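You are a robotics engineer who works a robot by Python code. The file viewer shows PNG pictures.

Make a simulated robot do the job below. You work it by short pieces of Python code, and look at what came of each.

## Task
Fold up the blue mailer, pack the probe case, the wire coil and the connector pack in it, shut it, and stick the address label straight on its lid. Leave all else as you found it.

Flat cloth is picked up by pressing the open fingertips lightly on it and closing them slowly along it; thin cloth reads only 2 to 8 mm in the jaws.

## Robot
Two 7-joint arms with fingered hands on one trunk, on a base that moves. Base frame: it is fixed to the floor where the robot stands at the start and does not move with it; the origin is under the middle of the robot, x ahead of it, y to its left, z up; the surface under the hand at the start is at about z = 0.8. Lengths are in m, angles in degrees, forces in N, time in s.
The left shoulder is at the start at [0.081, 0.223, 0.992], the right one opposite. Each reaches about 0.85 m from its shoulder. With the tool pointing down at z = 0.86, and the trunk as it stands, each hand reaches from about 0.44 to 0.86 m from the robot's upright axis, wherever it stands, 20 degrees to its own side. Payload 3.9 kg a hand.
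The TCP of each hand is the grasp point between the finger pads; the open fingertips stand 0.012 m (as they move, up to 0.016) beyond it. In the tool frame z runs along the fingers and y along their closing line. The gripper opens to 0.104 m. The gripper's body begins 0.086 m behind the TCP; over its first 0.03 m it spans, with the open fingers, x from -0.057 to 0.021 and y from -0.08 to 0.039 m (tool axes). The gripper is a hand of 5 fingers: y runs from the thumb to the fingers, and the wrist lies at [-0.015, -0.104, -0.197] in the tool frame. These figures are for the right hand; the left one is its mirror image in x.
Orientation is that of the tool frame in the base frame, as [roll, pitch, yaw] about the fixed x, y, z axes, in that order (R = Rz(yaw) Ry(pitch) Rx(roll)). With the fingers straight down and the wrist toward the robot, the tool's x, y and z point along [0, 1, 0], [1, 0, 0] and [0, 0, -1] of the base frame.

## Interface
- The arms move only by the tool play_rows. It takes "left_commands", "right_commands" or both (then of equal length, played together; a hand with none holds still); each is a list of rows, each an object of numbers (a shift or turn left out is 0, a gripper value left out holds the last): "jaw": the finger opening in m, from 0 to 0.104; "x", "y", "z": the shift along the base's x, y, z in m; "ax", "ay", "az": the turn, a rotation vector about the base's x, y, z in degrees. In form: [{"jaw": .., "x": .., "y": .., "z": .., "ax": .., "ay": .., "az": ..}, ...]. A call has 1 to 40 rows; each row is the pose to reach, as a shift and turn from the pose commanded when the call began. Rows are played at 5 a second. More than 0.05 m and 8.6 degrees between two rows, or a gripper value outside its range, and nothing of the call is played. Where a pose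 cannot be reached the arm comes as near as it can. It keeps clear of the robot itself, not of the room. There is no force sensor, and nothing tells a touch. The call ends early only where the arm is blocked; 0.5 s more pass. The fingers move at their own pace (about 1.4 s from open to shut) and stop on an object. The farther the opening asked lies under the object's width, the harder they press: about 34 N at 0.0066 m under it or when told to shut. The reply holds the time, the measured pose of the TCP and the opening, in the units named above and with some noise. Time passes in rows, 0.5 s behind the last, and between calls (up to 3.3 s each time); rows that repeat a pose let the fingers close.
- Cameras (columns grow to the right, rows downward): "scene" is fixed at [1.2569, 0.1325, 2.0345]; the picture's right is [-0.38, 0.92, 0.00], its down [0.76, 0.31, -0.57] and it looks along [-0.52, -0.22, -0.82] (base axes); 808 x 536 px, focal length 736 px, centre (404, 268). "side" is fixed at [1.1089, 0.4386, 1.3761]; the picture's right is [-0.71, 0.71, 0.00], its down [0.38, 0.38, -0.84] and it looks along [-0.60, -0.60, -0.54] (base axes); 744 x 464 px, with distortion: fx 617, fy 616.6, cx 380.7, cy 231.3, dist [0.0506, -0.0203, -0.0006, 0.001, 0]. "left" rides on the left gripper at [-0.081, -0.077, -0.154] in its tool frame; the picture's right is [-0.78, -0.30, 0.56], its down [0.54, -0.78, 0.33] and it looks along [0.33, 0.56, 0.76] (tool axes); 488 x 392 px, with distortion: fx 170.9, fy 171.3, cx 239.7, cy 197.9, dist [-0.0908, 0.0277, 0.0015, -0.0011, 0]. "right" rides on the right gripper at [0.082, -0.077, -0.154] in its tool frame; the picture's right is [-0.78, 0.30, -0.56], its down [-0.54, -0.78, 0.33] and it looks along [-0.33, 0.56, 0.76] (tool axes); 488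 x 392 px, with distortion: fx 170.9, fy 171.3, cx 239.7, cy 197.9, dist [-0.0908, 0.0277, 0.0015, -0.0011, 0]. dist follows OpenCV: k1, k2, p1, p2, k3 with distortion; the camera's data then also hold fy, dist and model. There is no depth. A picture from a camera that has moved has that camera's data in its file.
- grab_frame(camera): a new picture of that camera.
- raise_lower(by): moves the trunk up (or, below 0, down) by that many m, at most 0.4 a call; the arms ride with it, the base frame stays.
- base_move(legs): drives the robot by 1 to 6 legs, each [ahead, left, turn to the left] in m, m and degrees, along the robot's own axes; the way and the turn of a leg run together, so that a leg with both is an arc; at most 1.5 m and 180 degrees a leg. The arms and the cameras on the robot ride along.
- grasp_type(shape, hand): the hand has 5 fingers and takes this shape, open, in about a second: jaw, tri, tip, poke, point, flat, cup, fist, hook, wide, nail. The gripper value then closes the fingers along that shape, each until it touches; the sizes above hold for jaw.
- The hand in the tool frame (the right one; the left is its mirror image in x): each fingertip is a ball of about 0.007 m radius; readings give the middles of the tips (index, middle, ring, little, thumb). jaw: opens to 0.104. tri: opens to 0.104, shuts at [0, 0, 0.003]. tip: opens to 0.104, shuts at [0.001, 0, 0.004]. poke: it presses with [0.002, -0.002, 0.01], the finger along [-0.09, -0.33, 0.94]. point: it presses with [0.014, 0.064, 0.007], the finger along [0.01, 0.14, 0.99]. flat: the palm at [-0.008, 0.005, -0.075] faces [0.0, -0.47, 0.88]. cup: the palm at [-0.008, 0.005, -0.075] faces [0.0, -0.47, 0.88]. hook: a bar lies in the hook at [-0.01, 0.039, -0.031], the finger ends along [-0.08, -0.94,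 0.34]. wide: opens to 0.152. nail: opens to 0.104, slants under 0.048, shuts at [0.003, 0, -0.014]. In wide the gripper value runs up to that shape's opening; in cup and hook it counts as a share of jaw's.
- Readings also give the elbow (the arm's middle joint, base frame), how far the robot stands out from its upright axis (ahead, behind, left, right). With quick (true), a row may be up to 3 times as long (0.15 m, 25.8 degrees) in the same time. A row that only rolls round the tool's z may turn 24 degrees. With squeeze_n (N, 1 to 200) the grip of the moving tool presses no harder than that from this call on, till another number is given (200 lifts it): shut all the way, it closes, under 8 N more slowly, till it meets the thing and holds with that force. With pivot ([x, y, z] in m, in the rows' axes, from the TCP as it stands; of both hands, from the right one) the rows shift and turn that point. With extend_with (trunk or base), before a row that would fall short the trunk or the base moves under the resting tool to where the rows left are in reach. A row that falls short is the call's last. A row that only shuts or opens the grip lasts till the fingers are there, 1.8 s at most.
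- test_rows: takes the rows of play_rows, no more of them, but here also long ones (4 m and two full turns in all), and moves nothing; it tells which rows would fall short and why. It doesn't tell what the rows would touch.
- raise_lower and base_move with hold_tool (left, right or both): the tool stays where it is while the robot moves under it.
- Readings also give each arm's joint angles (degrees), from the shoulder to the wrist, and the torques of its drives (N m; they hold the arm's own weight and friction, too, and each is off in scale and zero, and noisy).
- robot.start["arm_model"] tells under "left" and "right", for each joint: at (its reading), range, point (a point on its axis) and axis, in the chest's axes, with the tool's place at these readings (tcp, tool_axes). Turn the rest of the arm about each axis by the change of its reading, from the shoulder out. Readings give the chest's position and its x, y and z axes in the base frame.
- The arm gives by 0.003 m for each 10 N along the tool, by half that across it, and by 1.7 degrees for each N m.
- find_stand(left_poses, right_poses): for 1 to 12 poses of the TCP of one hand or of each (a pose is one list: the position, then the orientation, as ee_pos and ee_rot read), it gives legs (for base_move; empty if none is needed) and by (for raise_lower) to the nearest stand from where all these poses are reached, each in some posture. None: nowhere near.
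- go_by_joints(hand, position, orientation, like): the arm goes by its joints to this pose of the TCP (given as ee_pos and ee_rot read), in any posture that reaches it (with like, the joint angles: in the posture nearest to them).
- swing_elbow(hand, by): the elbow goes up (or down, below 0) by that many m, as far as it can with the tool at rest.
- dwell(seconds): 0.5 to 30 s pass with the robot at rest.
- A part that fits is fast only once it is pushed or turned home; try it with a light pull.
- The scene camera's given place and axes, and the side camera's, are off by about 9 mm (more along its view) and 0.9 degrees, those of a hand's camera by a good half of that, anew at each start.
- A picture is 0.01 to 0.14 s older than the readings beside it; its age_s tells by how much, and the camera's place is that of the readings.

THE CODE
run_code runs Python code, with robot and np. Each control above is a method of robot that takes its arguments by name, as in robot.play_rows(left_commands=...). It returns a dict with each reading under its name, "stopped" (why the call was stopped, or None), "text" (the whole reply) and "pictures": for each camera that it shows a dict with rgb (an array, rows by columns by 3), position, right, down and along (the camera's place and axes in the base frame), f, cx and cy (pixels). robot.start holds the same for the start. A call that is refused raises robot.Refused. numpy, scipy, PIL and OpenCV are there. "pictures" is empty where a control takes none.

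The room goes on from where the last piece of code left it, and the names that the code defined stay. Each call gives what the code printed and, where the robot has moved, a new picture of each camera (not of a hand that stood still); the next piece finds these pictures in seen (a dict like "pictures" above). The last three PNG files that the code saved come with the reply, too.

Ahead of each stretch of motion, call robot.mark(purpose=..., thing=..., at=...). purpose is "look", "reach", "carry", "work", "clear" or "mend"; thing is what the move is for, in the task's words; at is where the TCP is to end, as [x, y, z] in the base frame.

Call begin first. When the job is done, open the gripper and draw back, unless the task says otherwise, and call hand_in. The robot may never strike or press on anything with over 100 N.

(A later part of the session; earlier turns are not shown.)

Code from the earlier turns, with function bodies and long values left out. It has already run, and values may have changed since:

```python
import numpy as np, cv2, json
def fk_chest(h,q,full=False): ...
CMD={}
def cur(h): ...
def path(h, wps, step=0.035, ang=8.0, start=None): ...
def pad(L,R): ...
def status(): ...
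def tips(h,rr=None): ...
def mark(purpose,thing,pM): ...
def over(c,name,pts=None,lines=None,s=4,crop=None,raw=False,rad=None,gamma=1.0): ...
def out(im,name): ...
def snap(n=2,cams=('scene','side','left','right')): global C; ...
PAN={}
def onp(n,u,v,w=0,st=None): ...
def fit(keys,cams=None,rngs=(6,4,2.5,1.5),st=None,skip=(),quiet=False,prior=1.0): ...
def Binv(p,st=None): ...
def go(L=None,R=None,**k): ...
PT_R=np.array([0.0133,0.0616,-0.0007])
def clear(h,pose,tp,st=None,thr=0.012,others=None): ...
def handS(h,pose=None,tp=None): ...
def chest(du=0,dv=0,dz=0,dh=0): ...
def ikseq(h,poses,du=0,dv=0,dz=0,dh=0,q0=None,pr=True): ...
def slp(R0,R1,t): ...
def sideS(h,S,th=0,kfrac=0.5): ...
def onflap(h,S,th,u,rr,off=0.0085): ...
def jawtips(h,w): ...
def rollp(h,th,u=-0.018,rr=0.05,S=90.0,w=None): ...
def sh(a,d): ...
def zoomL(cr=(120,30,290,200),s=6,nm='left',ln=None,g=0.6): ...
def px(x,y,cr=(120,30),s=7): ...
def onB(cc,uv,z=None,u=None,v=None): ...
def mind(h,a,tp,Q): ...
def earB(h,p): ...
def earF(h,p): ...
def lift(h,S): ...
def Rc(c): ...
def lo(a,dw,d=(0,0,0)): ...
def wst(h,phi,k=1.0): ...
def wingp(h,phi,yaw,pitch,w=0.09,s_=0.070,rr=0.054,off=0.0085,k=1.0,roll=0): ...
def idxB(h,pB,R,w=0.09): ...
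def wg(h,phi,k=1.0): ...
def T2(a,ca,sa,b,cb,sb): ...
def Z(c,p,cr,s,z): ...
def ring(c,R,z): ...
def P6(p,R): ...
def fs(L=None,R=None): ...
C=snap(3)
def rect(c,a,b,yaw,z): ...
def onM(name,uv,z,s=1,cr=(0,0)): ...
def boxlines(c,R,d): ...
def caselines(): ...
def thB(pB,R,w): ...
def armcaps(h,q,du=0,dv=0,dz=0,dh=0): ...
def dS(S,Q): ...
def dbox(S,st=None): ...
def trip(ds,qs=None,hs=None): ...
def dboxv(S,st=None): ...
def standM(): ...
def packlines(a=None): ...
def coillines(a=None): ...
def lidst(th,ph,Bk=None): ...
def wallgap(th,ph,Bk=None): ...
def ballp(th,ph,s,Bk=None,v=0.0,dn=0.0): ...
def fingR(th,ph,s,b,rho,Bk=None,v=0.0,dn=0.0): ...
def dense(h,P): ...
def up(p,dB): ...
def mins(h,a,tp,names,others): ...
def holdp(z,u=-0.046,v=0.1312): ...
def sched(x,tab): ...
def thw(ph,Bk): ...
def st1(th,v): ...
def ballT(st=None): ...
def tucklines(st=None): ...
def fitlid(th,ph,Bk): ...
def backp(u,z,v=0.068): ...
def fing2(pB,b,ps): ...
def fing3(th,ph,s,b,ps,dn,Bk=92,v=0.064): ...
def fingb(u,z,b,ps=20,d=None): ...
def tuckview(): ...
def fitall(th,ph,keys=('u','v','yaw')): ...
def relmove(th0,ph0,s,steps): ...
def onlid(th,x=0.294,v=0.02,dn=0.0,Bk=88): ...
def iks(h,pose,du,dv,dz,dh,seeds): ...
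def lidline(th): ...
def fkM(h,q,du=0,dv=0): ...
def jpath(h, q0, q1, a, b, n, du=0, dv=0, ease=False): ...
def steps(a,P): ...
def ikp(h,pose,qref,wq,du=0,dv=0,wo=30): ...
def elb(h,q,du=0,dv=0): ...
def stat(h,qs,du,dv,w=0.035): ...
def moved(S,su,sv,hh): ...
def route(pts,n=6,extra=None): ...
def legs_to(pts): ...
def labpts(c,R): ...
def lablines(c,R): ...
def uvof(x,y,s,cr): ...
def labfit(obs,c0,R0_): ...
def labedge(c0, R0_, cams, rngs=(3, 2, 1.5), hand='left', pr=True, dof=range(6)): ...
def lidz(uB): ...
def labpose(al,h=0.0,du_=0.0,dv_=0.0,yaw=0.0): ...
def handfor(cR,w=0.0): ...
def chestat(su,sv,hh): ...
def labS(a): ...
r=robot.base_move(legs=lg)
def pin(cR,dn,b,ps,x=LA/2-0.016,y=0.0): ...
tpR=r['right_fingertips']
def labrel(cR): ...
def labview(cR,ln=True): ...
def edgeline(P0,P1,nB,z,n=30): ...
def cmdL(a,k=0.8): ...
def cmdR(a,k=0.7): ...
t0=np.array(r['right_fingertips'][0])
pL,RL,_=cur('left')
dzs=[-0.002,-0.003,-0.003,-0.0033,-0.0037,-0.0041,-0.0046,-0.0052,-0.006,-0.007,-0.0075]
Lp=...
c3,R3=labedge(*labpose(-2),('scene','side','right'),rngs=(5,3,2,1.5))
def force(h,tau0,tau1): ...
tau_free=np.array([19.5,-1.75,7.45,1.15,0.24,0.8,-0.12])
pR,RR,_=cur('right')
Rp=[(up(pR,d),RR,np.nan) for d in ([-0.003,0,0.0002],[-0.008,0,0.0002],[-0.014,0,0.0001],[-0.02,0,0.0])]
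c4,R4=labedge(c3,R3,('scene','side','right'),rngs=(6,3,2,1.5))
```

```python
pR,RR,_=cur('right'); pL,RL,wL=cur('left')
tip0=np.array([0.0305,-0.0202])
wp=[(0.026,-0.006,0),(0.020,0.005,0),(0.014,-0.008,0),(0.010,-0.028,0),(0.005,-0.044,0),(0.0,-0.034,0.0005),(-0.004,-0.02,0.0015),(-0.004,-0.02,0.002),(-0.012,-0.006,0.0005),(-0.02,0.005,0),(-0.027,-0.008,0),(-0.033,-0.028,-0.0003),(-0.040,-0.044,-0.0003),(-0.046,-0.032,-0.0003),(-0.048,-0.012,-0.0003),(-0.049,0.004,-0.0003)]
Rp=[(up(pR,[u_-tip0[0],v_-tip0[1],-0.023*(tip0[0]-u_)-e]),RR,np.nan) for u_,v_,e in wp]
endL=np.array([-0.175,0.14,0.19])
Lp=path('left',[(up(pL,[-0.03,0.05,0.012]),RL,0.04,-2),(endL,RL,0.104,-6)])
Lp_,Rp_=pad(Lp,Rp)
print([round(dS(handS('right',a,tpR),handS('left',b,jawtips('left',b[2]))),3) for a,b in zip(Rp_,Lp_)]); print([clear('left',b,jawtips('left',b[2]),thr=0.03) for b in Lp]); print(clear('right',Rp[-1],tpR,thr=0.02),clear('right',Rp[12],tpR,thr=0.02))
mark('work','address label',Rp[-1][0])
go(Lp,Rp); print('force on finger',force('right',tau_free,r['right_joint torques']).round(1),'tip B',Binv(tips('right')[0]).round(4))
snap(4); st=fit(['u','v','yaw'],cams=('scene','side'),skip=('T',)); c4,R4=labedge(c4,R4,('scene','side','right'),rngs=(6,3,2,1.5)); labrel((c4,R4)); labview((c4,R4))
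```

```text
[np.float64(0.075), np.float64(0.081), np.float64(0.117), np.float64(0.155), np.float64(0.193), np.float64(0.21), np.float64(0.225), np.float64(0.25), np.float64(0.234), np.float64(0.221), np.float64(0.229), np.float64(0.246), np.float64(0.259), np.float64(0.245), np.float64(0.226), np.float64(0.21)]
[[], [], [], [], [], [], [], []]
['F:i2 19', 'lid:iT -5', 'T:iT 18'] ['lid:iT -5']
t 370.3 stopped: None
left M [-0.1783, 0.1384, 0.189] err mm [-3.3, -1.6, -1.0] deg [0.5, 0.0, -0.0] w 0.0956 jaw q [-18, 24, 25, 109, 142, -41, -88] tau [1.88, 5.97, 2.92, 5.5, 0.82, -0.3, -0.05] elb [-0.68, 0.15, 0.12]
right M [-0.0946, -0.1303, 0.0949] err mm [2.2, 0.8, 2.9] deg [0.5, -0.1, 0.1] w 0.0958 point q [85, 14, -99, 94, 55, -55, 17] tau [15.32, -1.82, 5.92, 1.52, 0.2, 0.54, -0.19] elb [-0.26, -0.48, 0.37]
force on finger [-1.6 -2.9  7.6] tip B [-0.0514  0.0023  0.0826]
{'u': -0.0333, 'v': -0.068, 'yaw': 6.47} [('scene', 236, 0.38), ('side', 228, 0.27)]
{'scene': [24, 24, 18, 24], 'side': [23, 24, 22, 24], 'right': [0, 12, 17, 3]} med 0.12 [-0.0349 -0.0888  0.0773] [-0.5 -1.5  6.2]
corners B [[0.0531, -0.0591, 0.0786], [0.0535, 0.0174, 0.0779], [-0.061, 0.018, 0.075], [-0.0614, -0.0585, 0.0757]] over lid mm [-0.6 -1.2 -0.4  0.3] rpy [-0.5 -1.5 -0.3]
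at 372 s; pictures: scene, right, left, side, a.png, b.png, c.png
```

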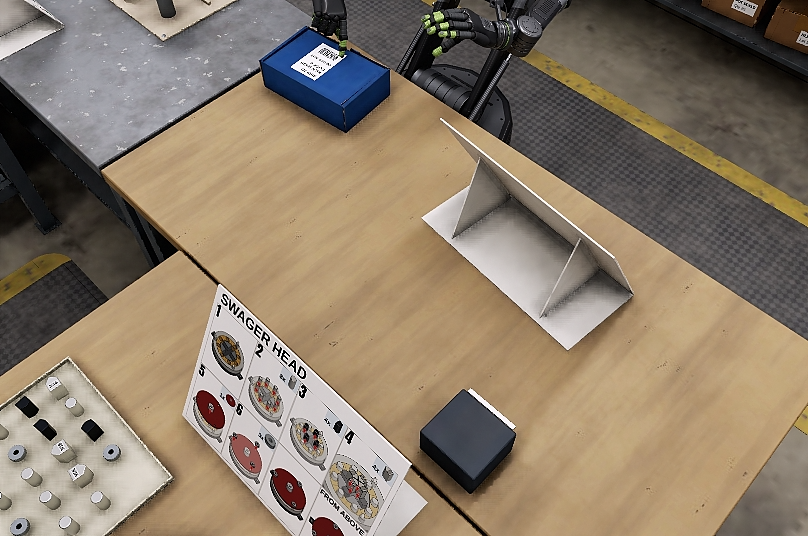

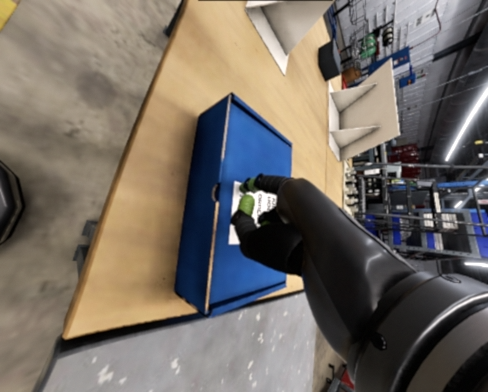

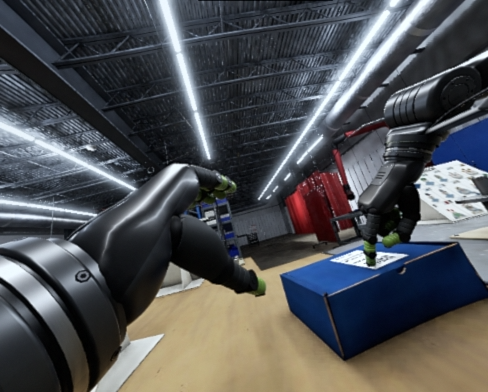

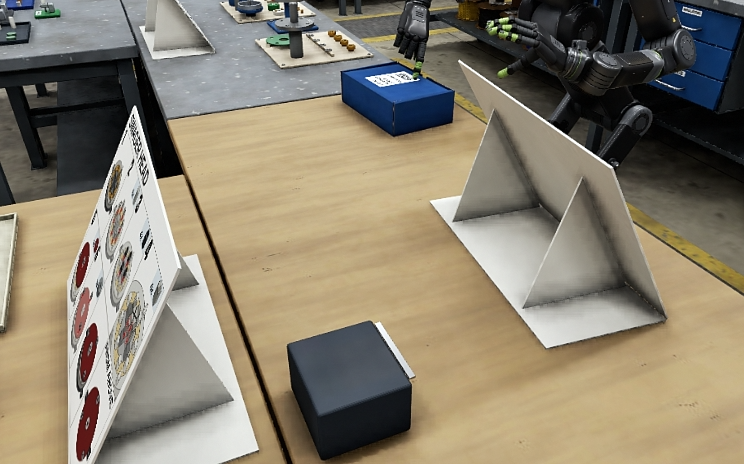

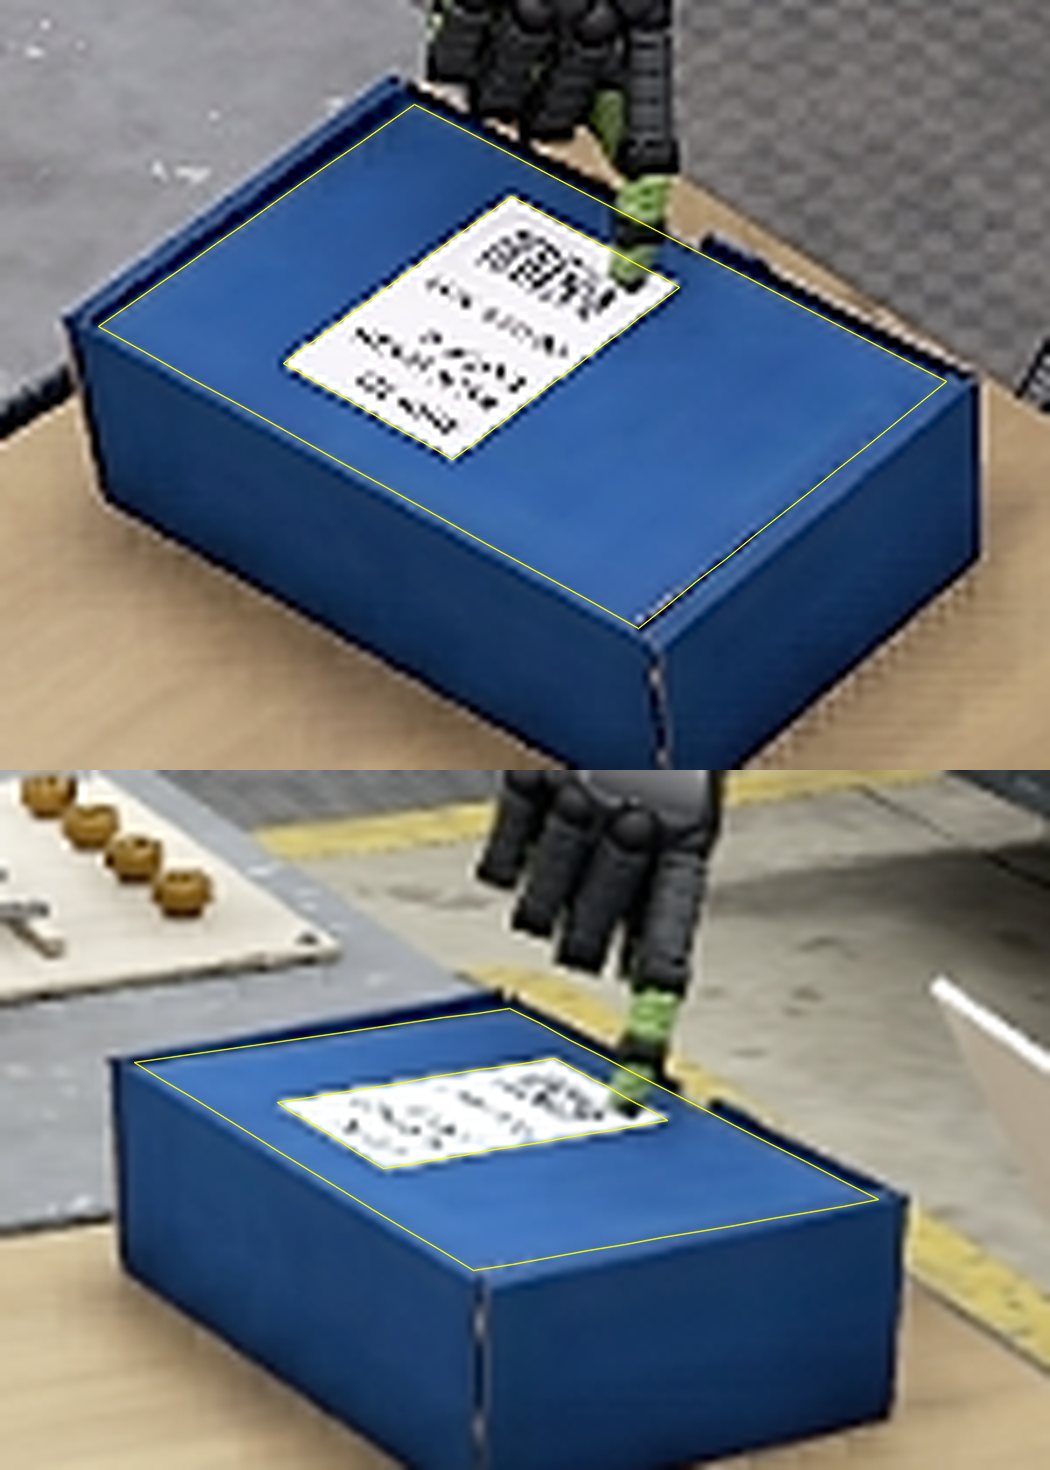

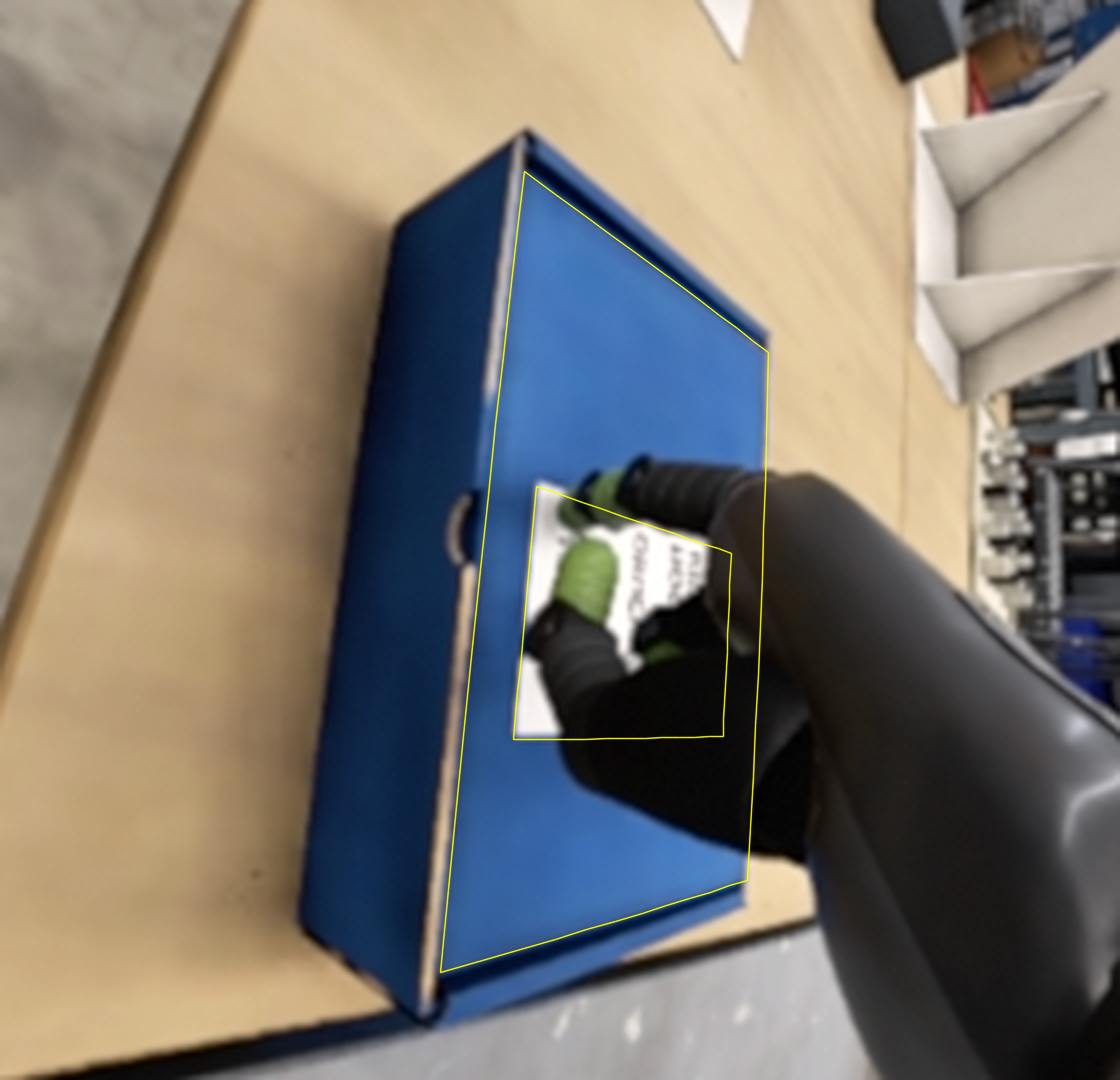

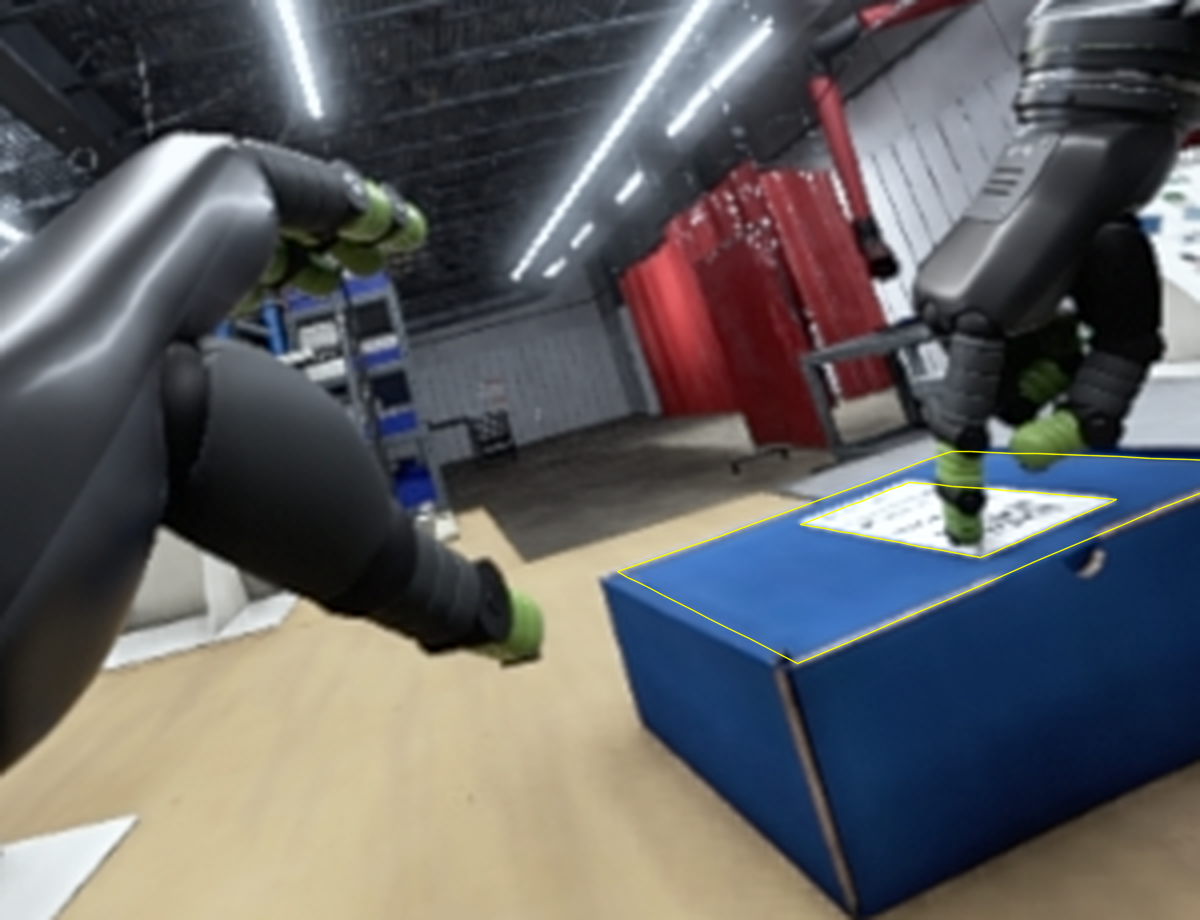

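```python
pR,RR,_=cur('right'); endR=np.array([-0.18,-0.32,0.215])
Rp=path('right',[(pR+[0,0,0.012],RR,np.nan,-1),(pR+[-0.008,-0.02,0.045],RR,np.nan,-1),(endR,RR,np.nan,0.042)])
print(ikseq('right',Rp)[-1].round(),clear('right',Rp[-1],jawtips('right',0.104),thr=0.08))
mark('clear','blue mailer',endR)
go(None,Rp)
r=robot.grasp_type(shape='jaw',hand='right'); CMD['right'][2]=0.104; status()
snap(6); st=fit(['u','v','yaw'],cams=('scene','side'),skip=('T',)); c4,R4=labedge(c4,R4,('scene','side','right'),rngs=(4,3,2,1.5)); labrel((c4,R4)); labview((c4,R4),False)
out(over(C['right'],'right',s=2.5,gamma=0.8),'b.png')
```

```text
right max err 0 mm 0.0 deg qmin [86, 14, -99, 94, 56, -62, 9] qmax [98, 53, -94, 131, 71, -56, 17]
[ 98.  53. -94. 131.  71. -62.   9.   0.   0.] []
t 374.5 stopped: None
left M [-0.1783, 0.1381, 0.1892] err mm [-3.3, -1.9, -0.8] deg [0.5, 0.0, -0.0] w 0.0956 jaw q [-18, 24, 25, 108, 142, -41, -89] tau [2.59, 5.52, 2.91, 5.3, 0.84, -0.28, 0.01] elb [-0.69, 0.15, 0.12]
right M [-0.1798, -0.3189, 0.2159] err mm [0.2, 1.1, 0.9] deg [0.2, 0.1, -0.0] w 0.0 point q [97, 53, -93, 131, 70, -62, 10] tau [12.18, -1.52, 7.09, 1.26, -0.05, 0.5, -0.14] elb [-0.37, -0.67, 0.43]
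t 375.5 stopped: None
left M [-0.1781, 0.1382, 0.1891] err mm [-3.1, -1.8, -0.9] deg [0.5, 0.0, 0.1] w 0.0956 jaw q [-18, 24, 25, 108, 142, -41, -89] tau [2.15, 5.82, 2.66, 5.85, 0.84, -0.31, 0.0] elb [-0.69, 0.15, 0.12]
right M [-0.1796, -0.319, 0.2156] err mm [0.4, 1.0, 0.6] deg [0.2, 0.1, -0.0] w 0.0981 jaw q [97, 53, -93, 131, 70, -62, 10] tau [12.8, -2.15, 7.06, 0.87, 0.04, 0.67, -0.13] elb [-0.36, -0.67, 0.43]
{'u': -0.0333, 'v': -0.068, 'yaw': 6.48} [('scene', 245, 0.36), ('side', 241, 0.25)]
{'scene': [24, 24, 24, 24], 'side': [23, 24, 23, 24], 'right': [24, 24, 24, 24]} med 0.2 [-0.0346 -0.0884  0.0778] [-0.3 -1.6  6.6]
corners B [[0.0537, -0.0583, 0.079], [0.0535, 0.0182, 0.0787], [-0.0609, 0.018, 0.0756], [-0.0608, -0.0585, 0.0759]] over lid mm [-0.2 -0.5  0.2  0.5] rpy [-0.3 -1.6  0.1]
at 378 s; pictures: scene, right, side, a.png, c.png, b.png
```

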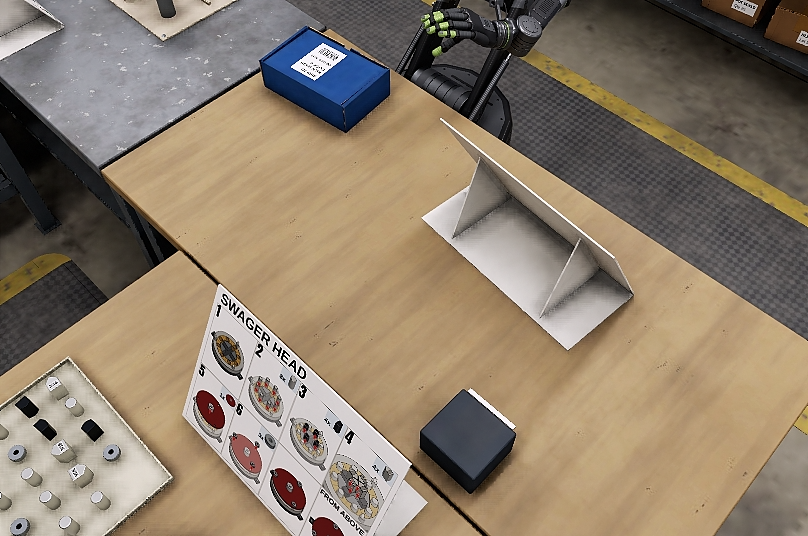

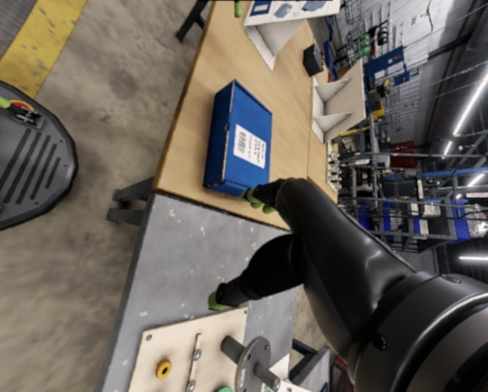

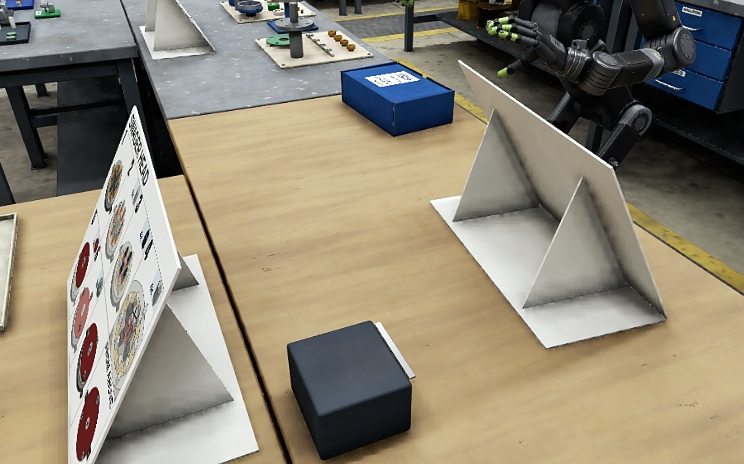

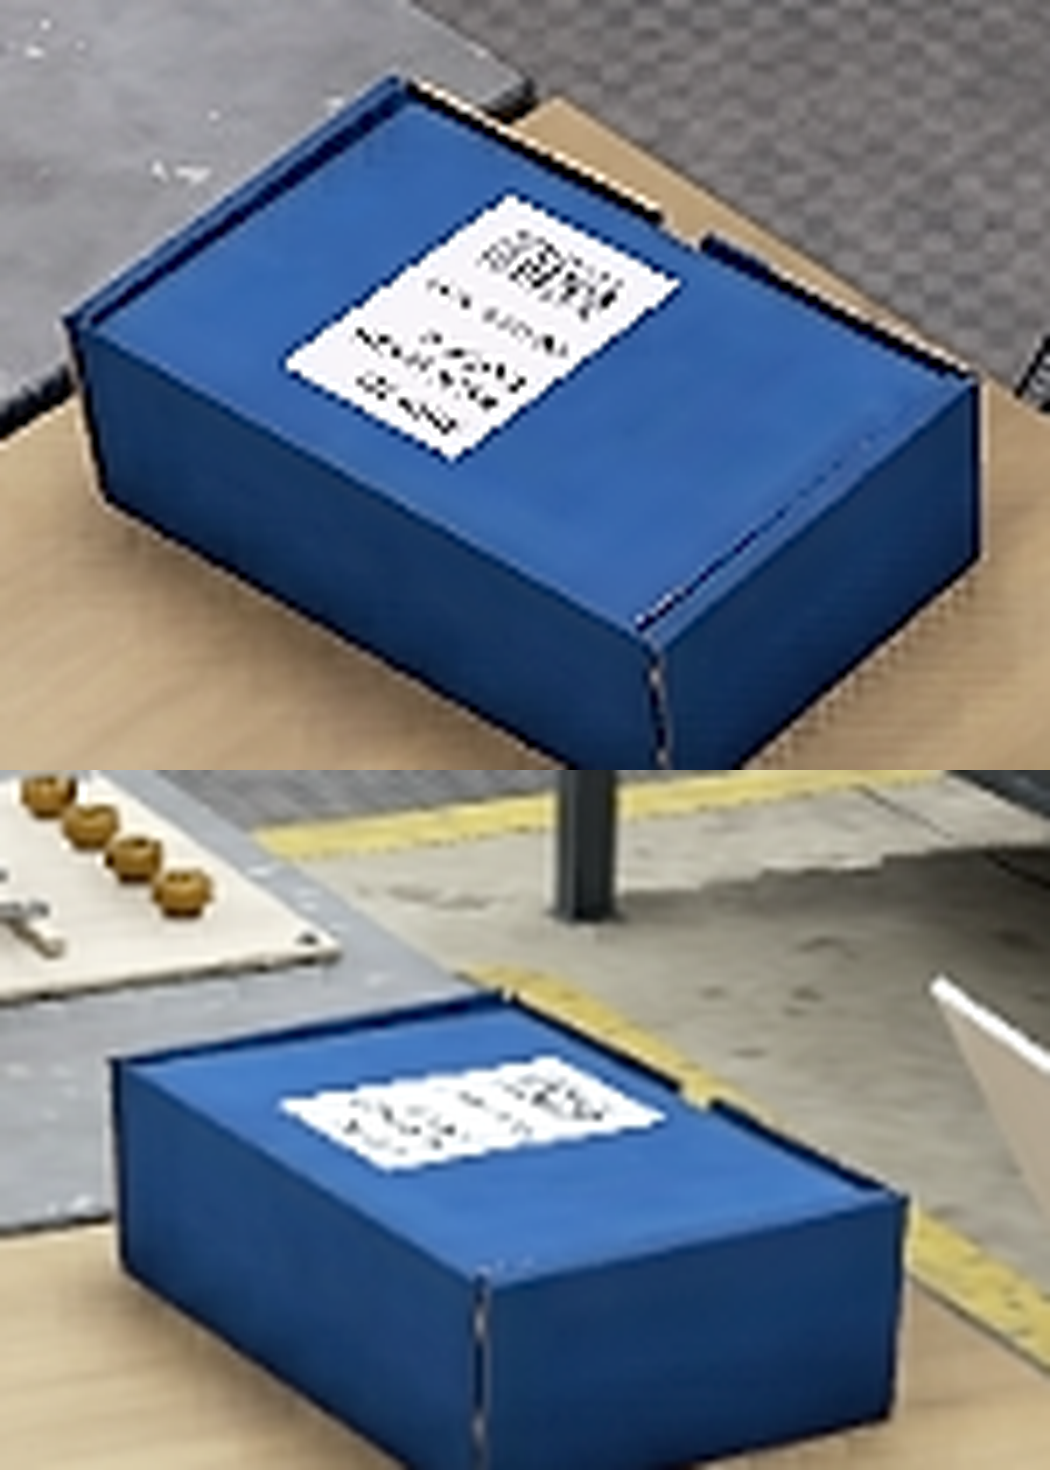

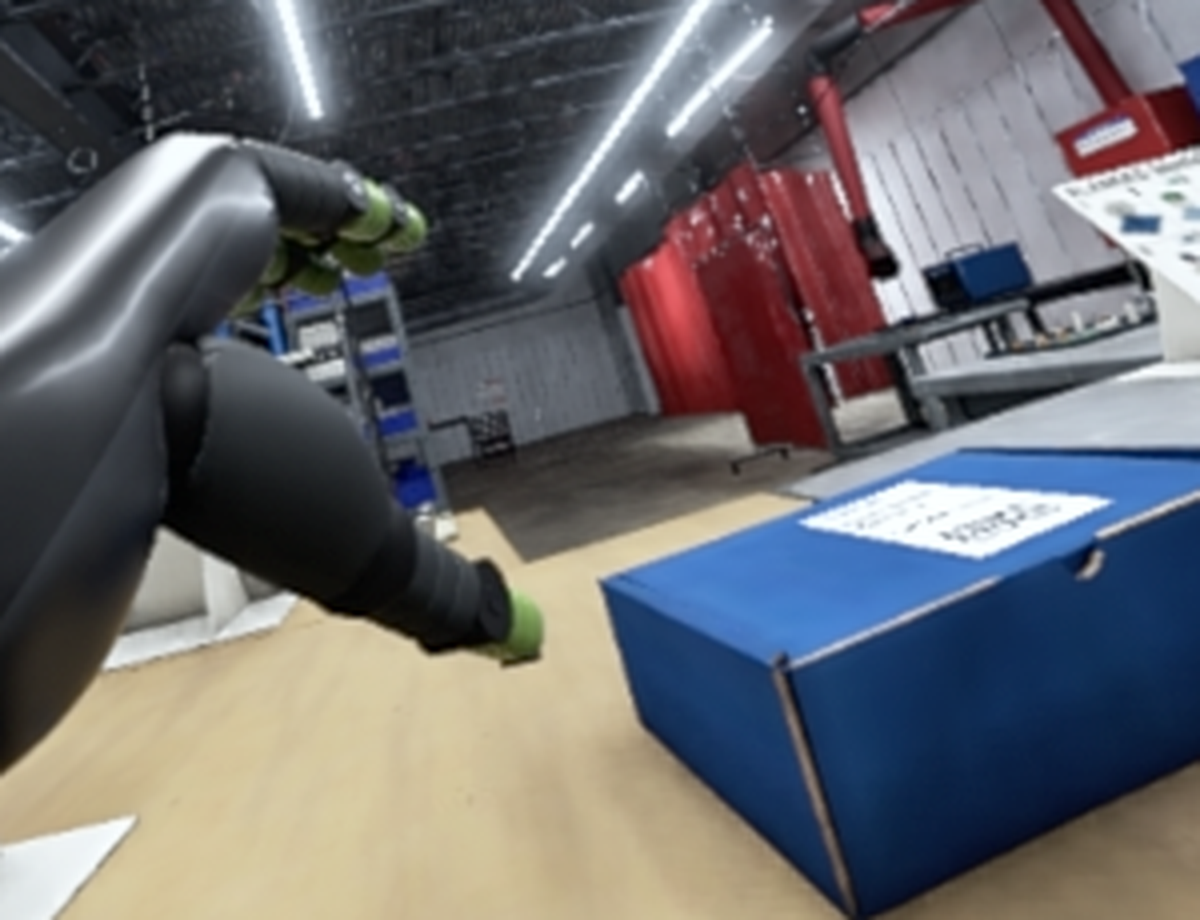

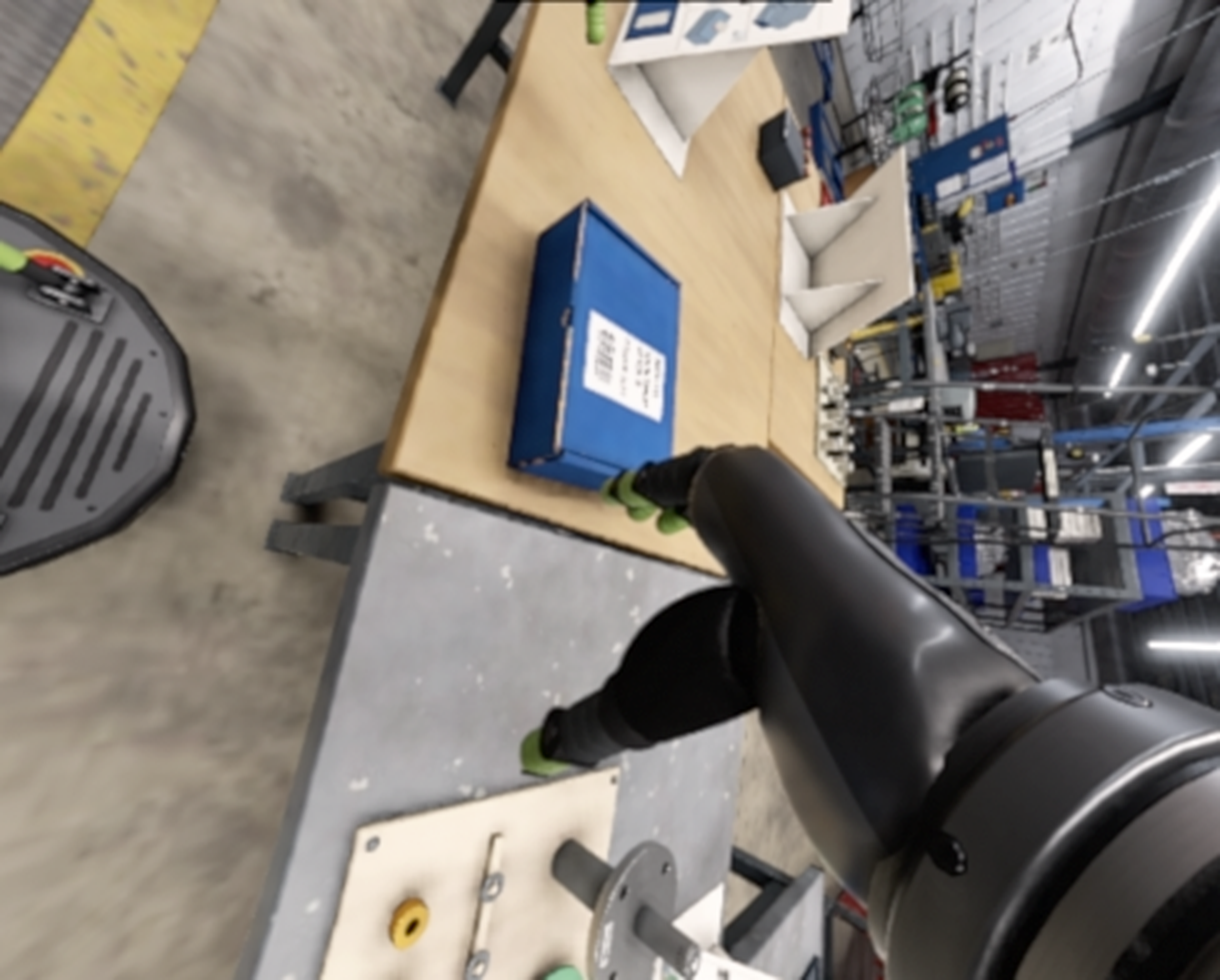

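```python
a=robot.start['pictures']['scene']['rgb'].astype(float); b=C['scene']['rgb'].astype(float)
d=np.abs(cv2.GaussianBlur(a,(0,0),1)-cv2.GaussianBlur(b*a.mean()/b.mean(),(0,0),1)).max(2)
out(np.vstack([np.hstack([a,b]),np.hstack([np.dstack([np.clip(d*3,0,255)]*3),np.zeros_like(a)])]).clip(0,255).astype(np.uint8),'a.png')
print([ (h,dbox(handS(h))) for h in('left','right')])
```

```text
[('left', 'Sl 0.110'), ('right', 'Sr 0.142')]
at 378 s; pictures: a.png
```

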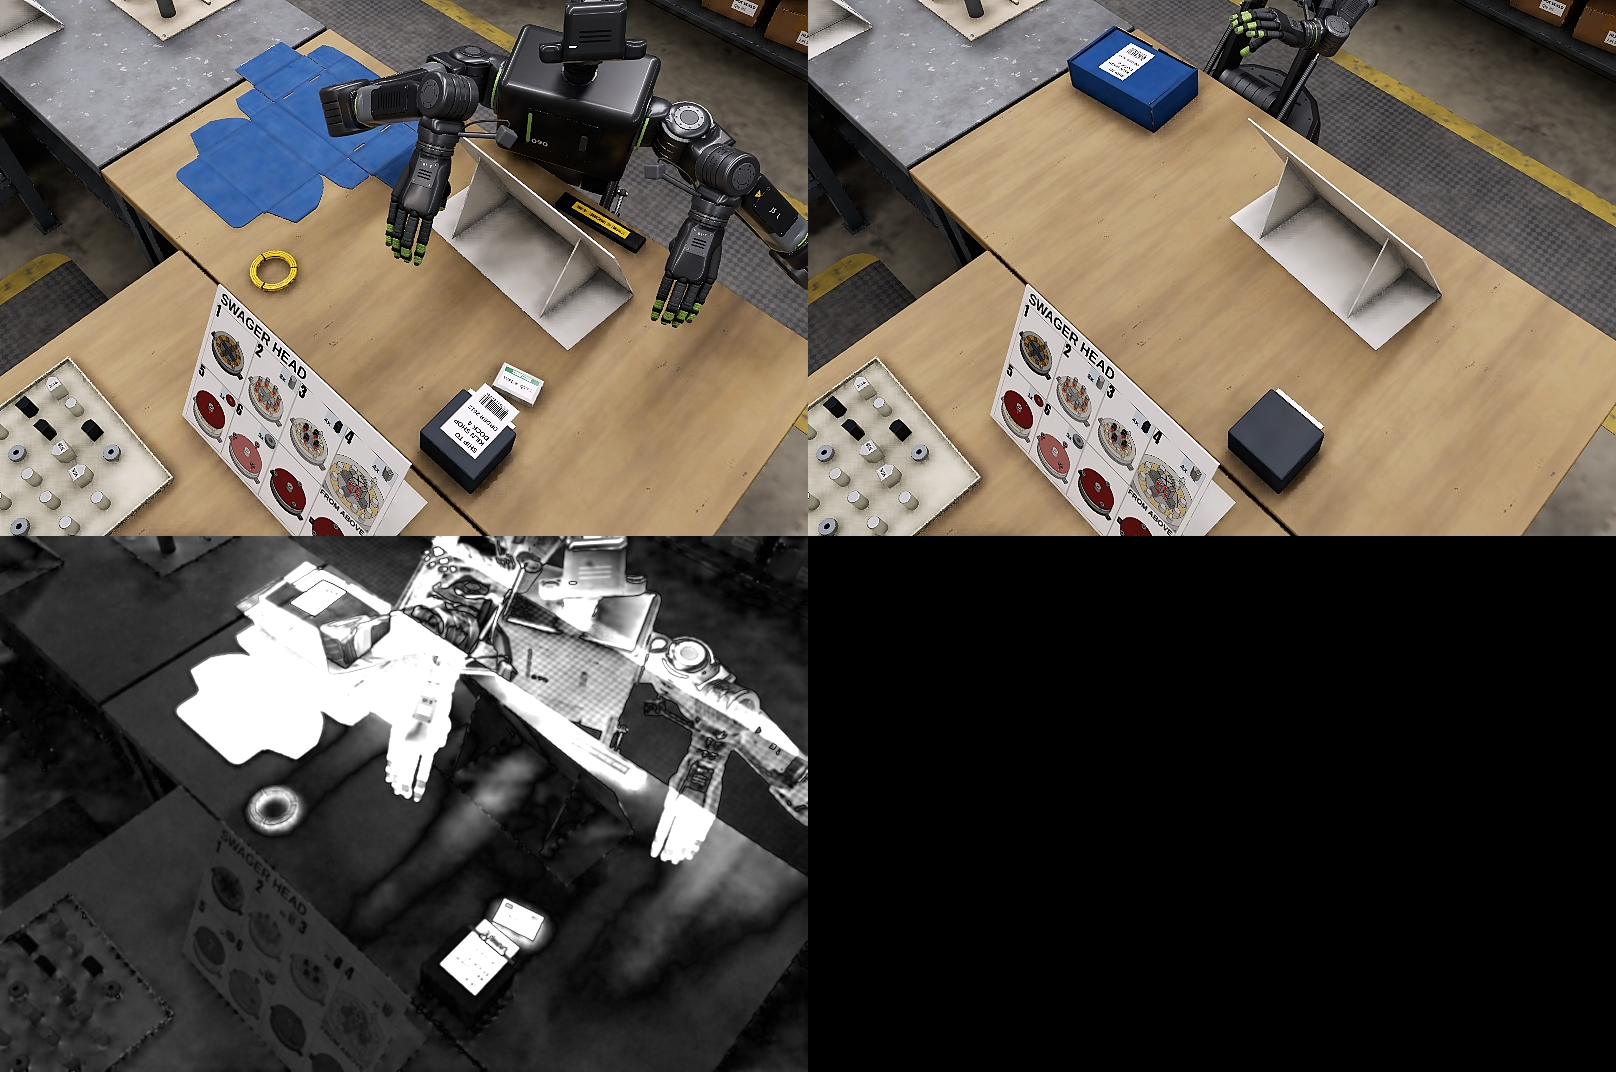

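Request:
hand_in()

```text
Handed in.
```

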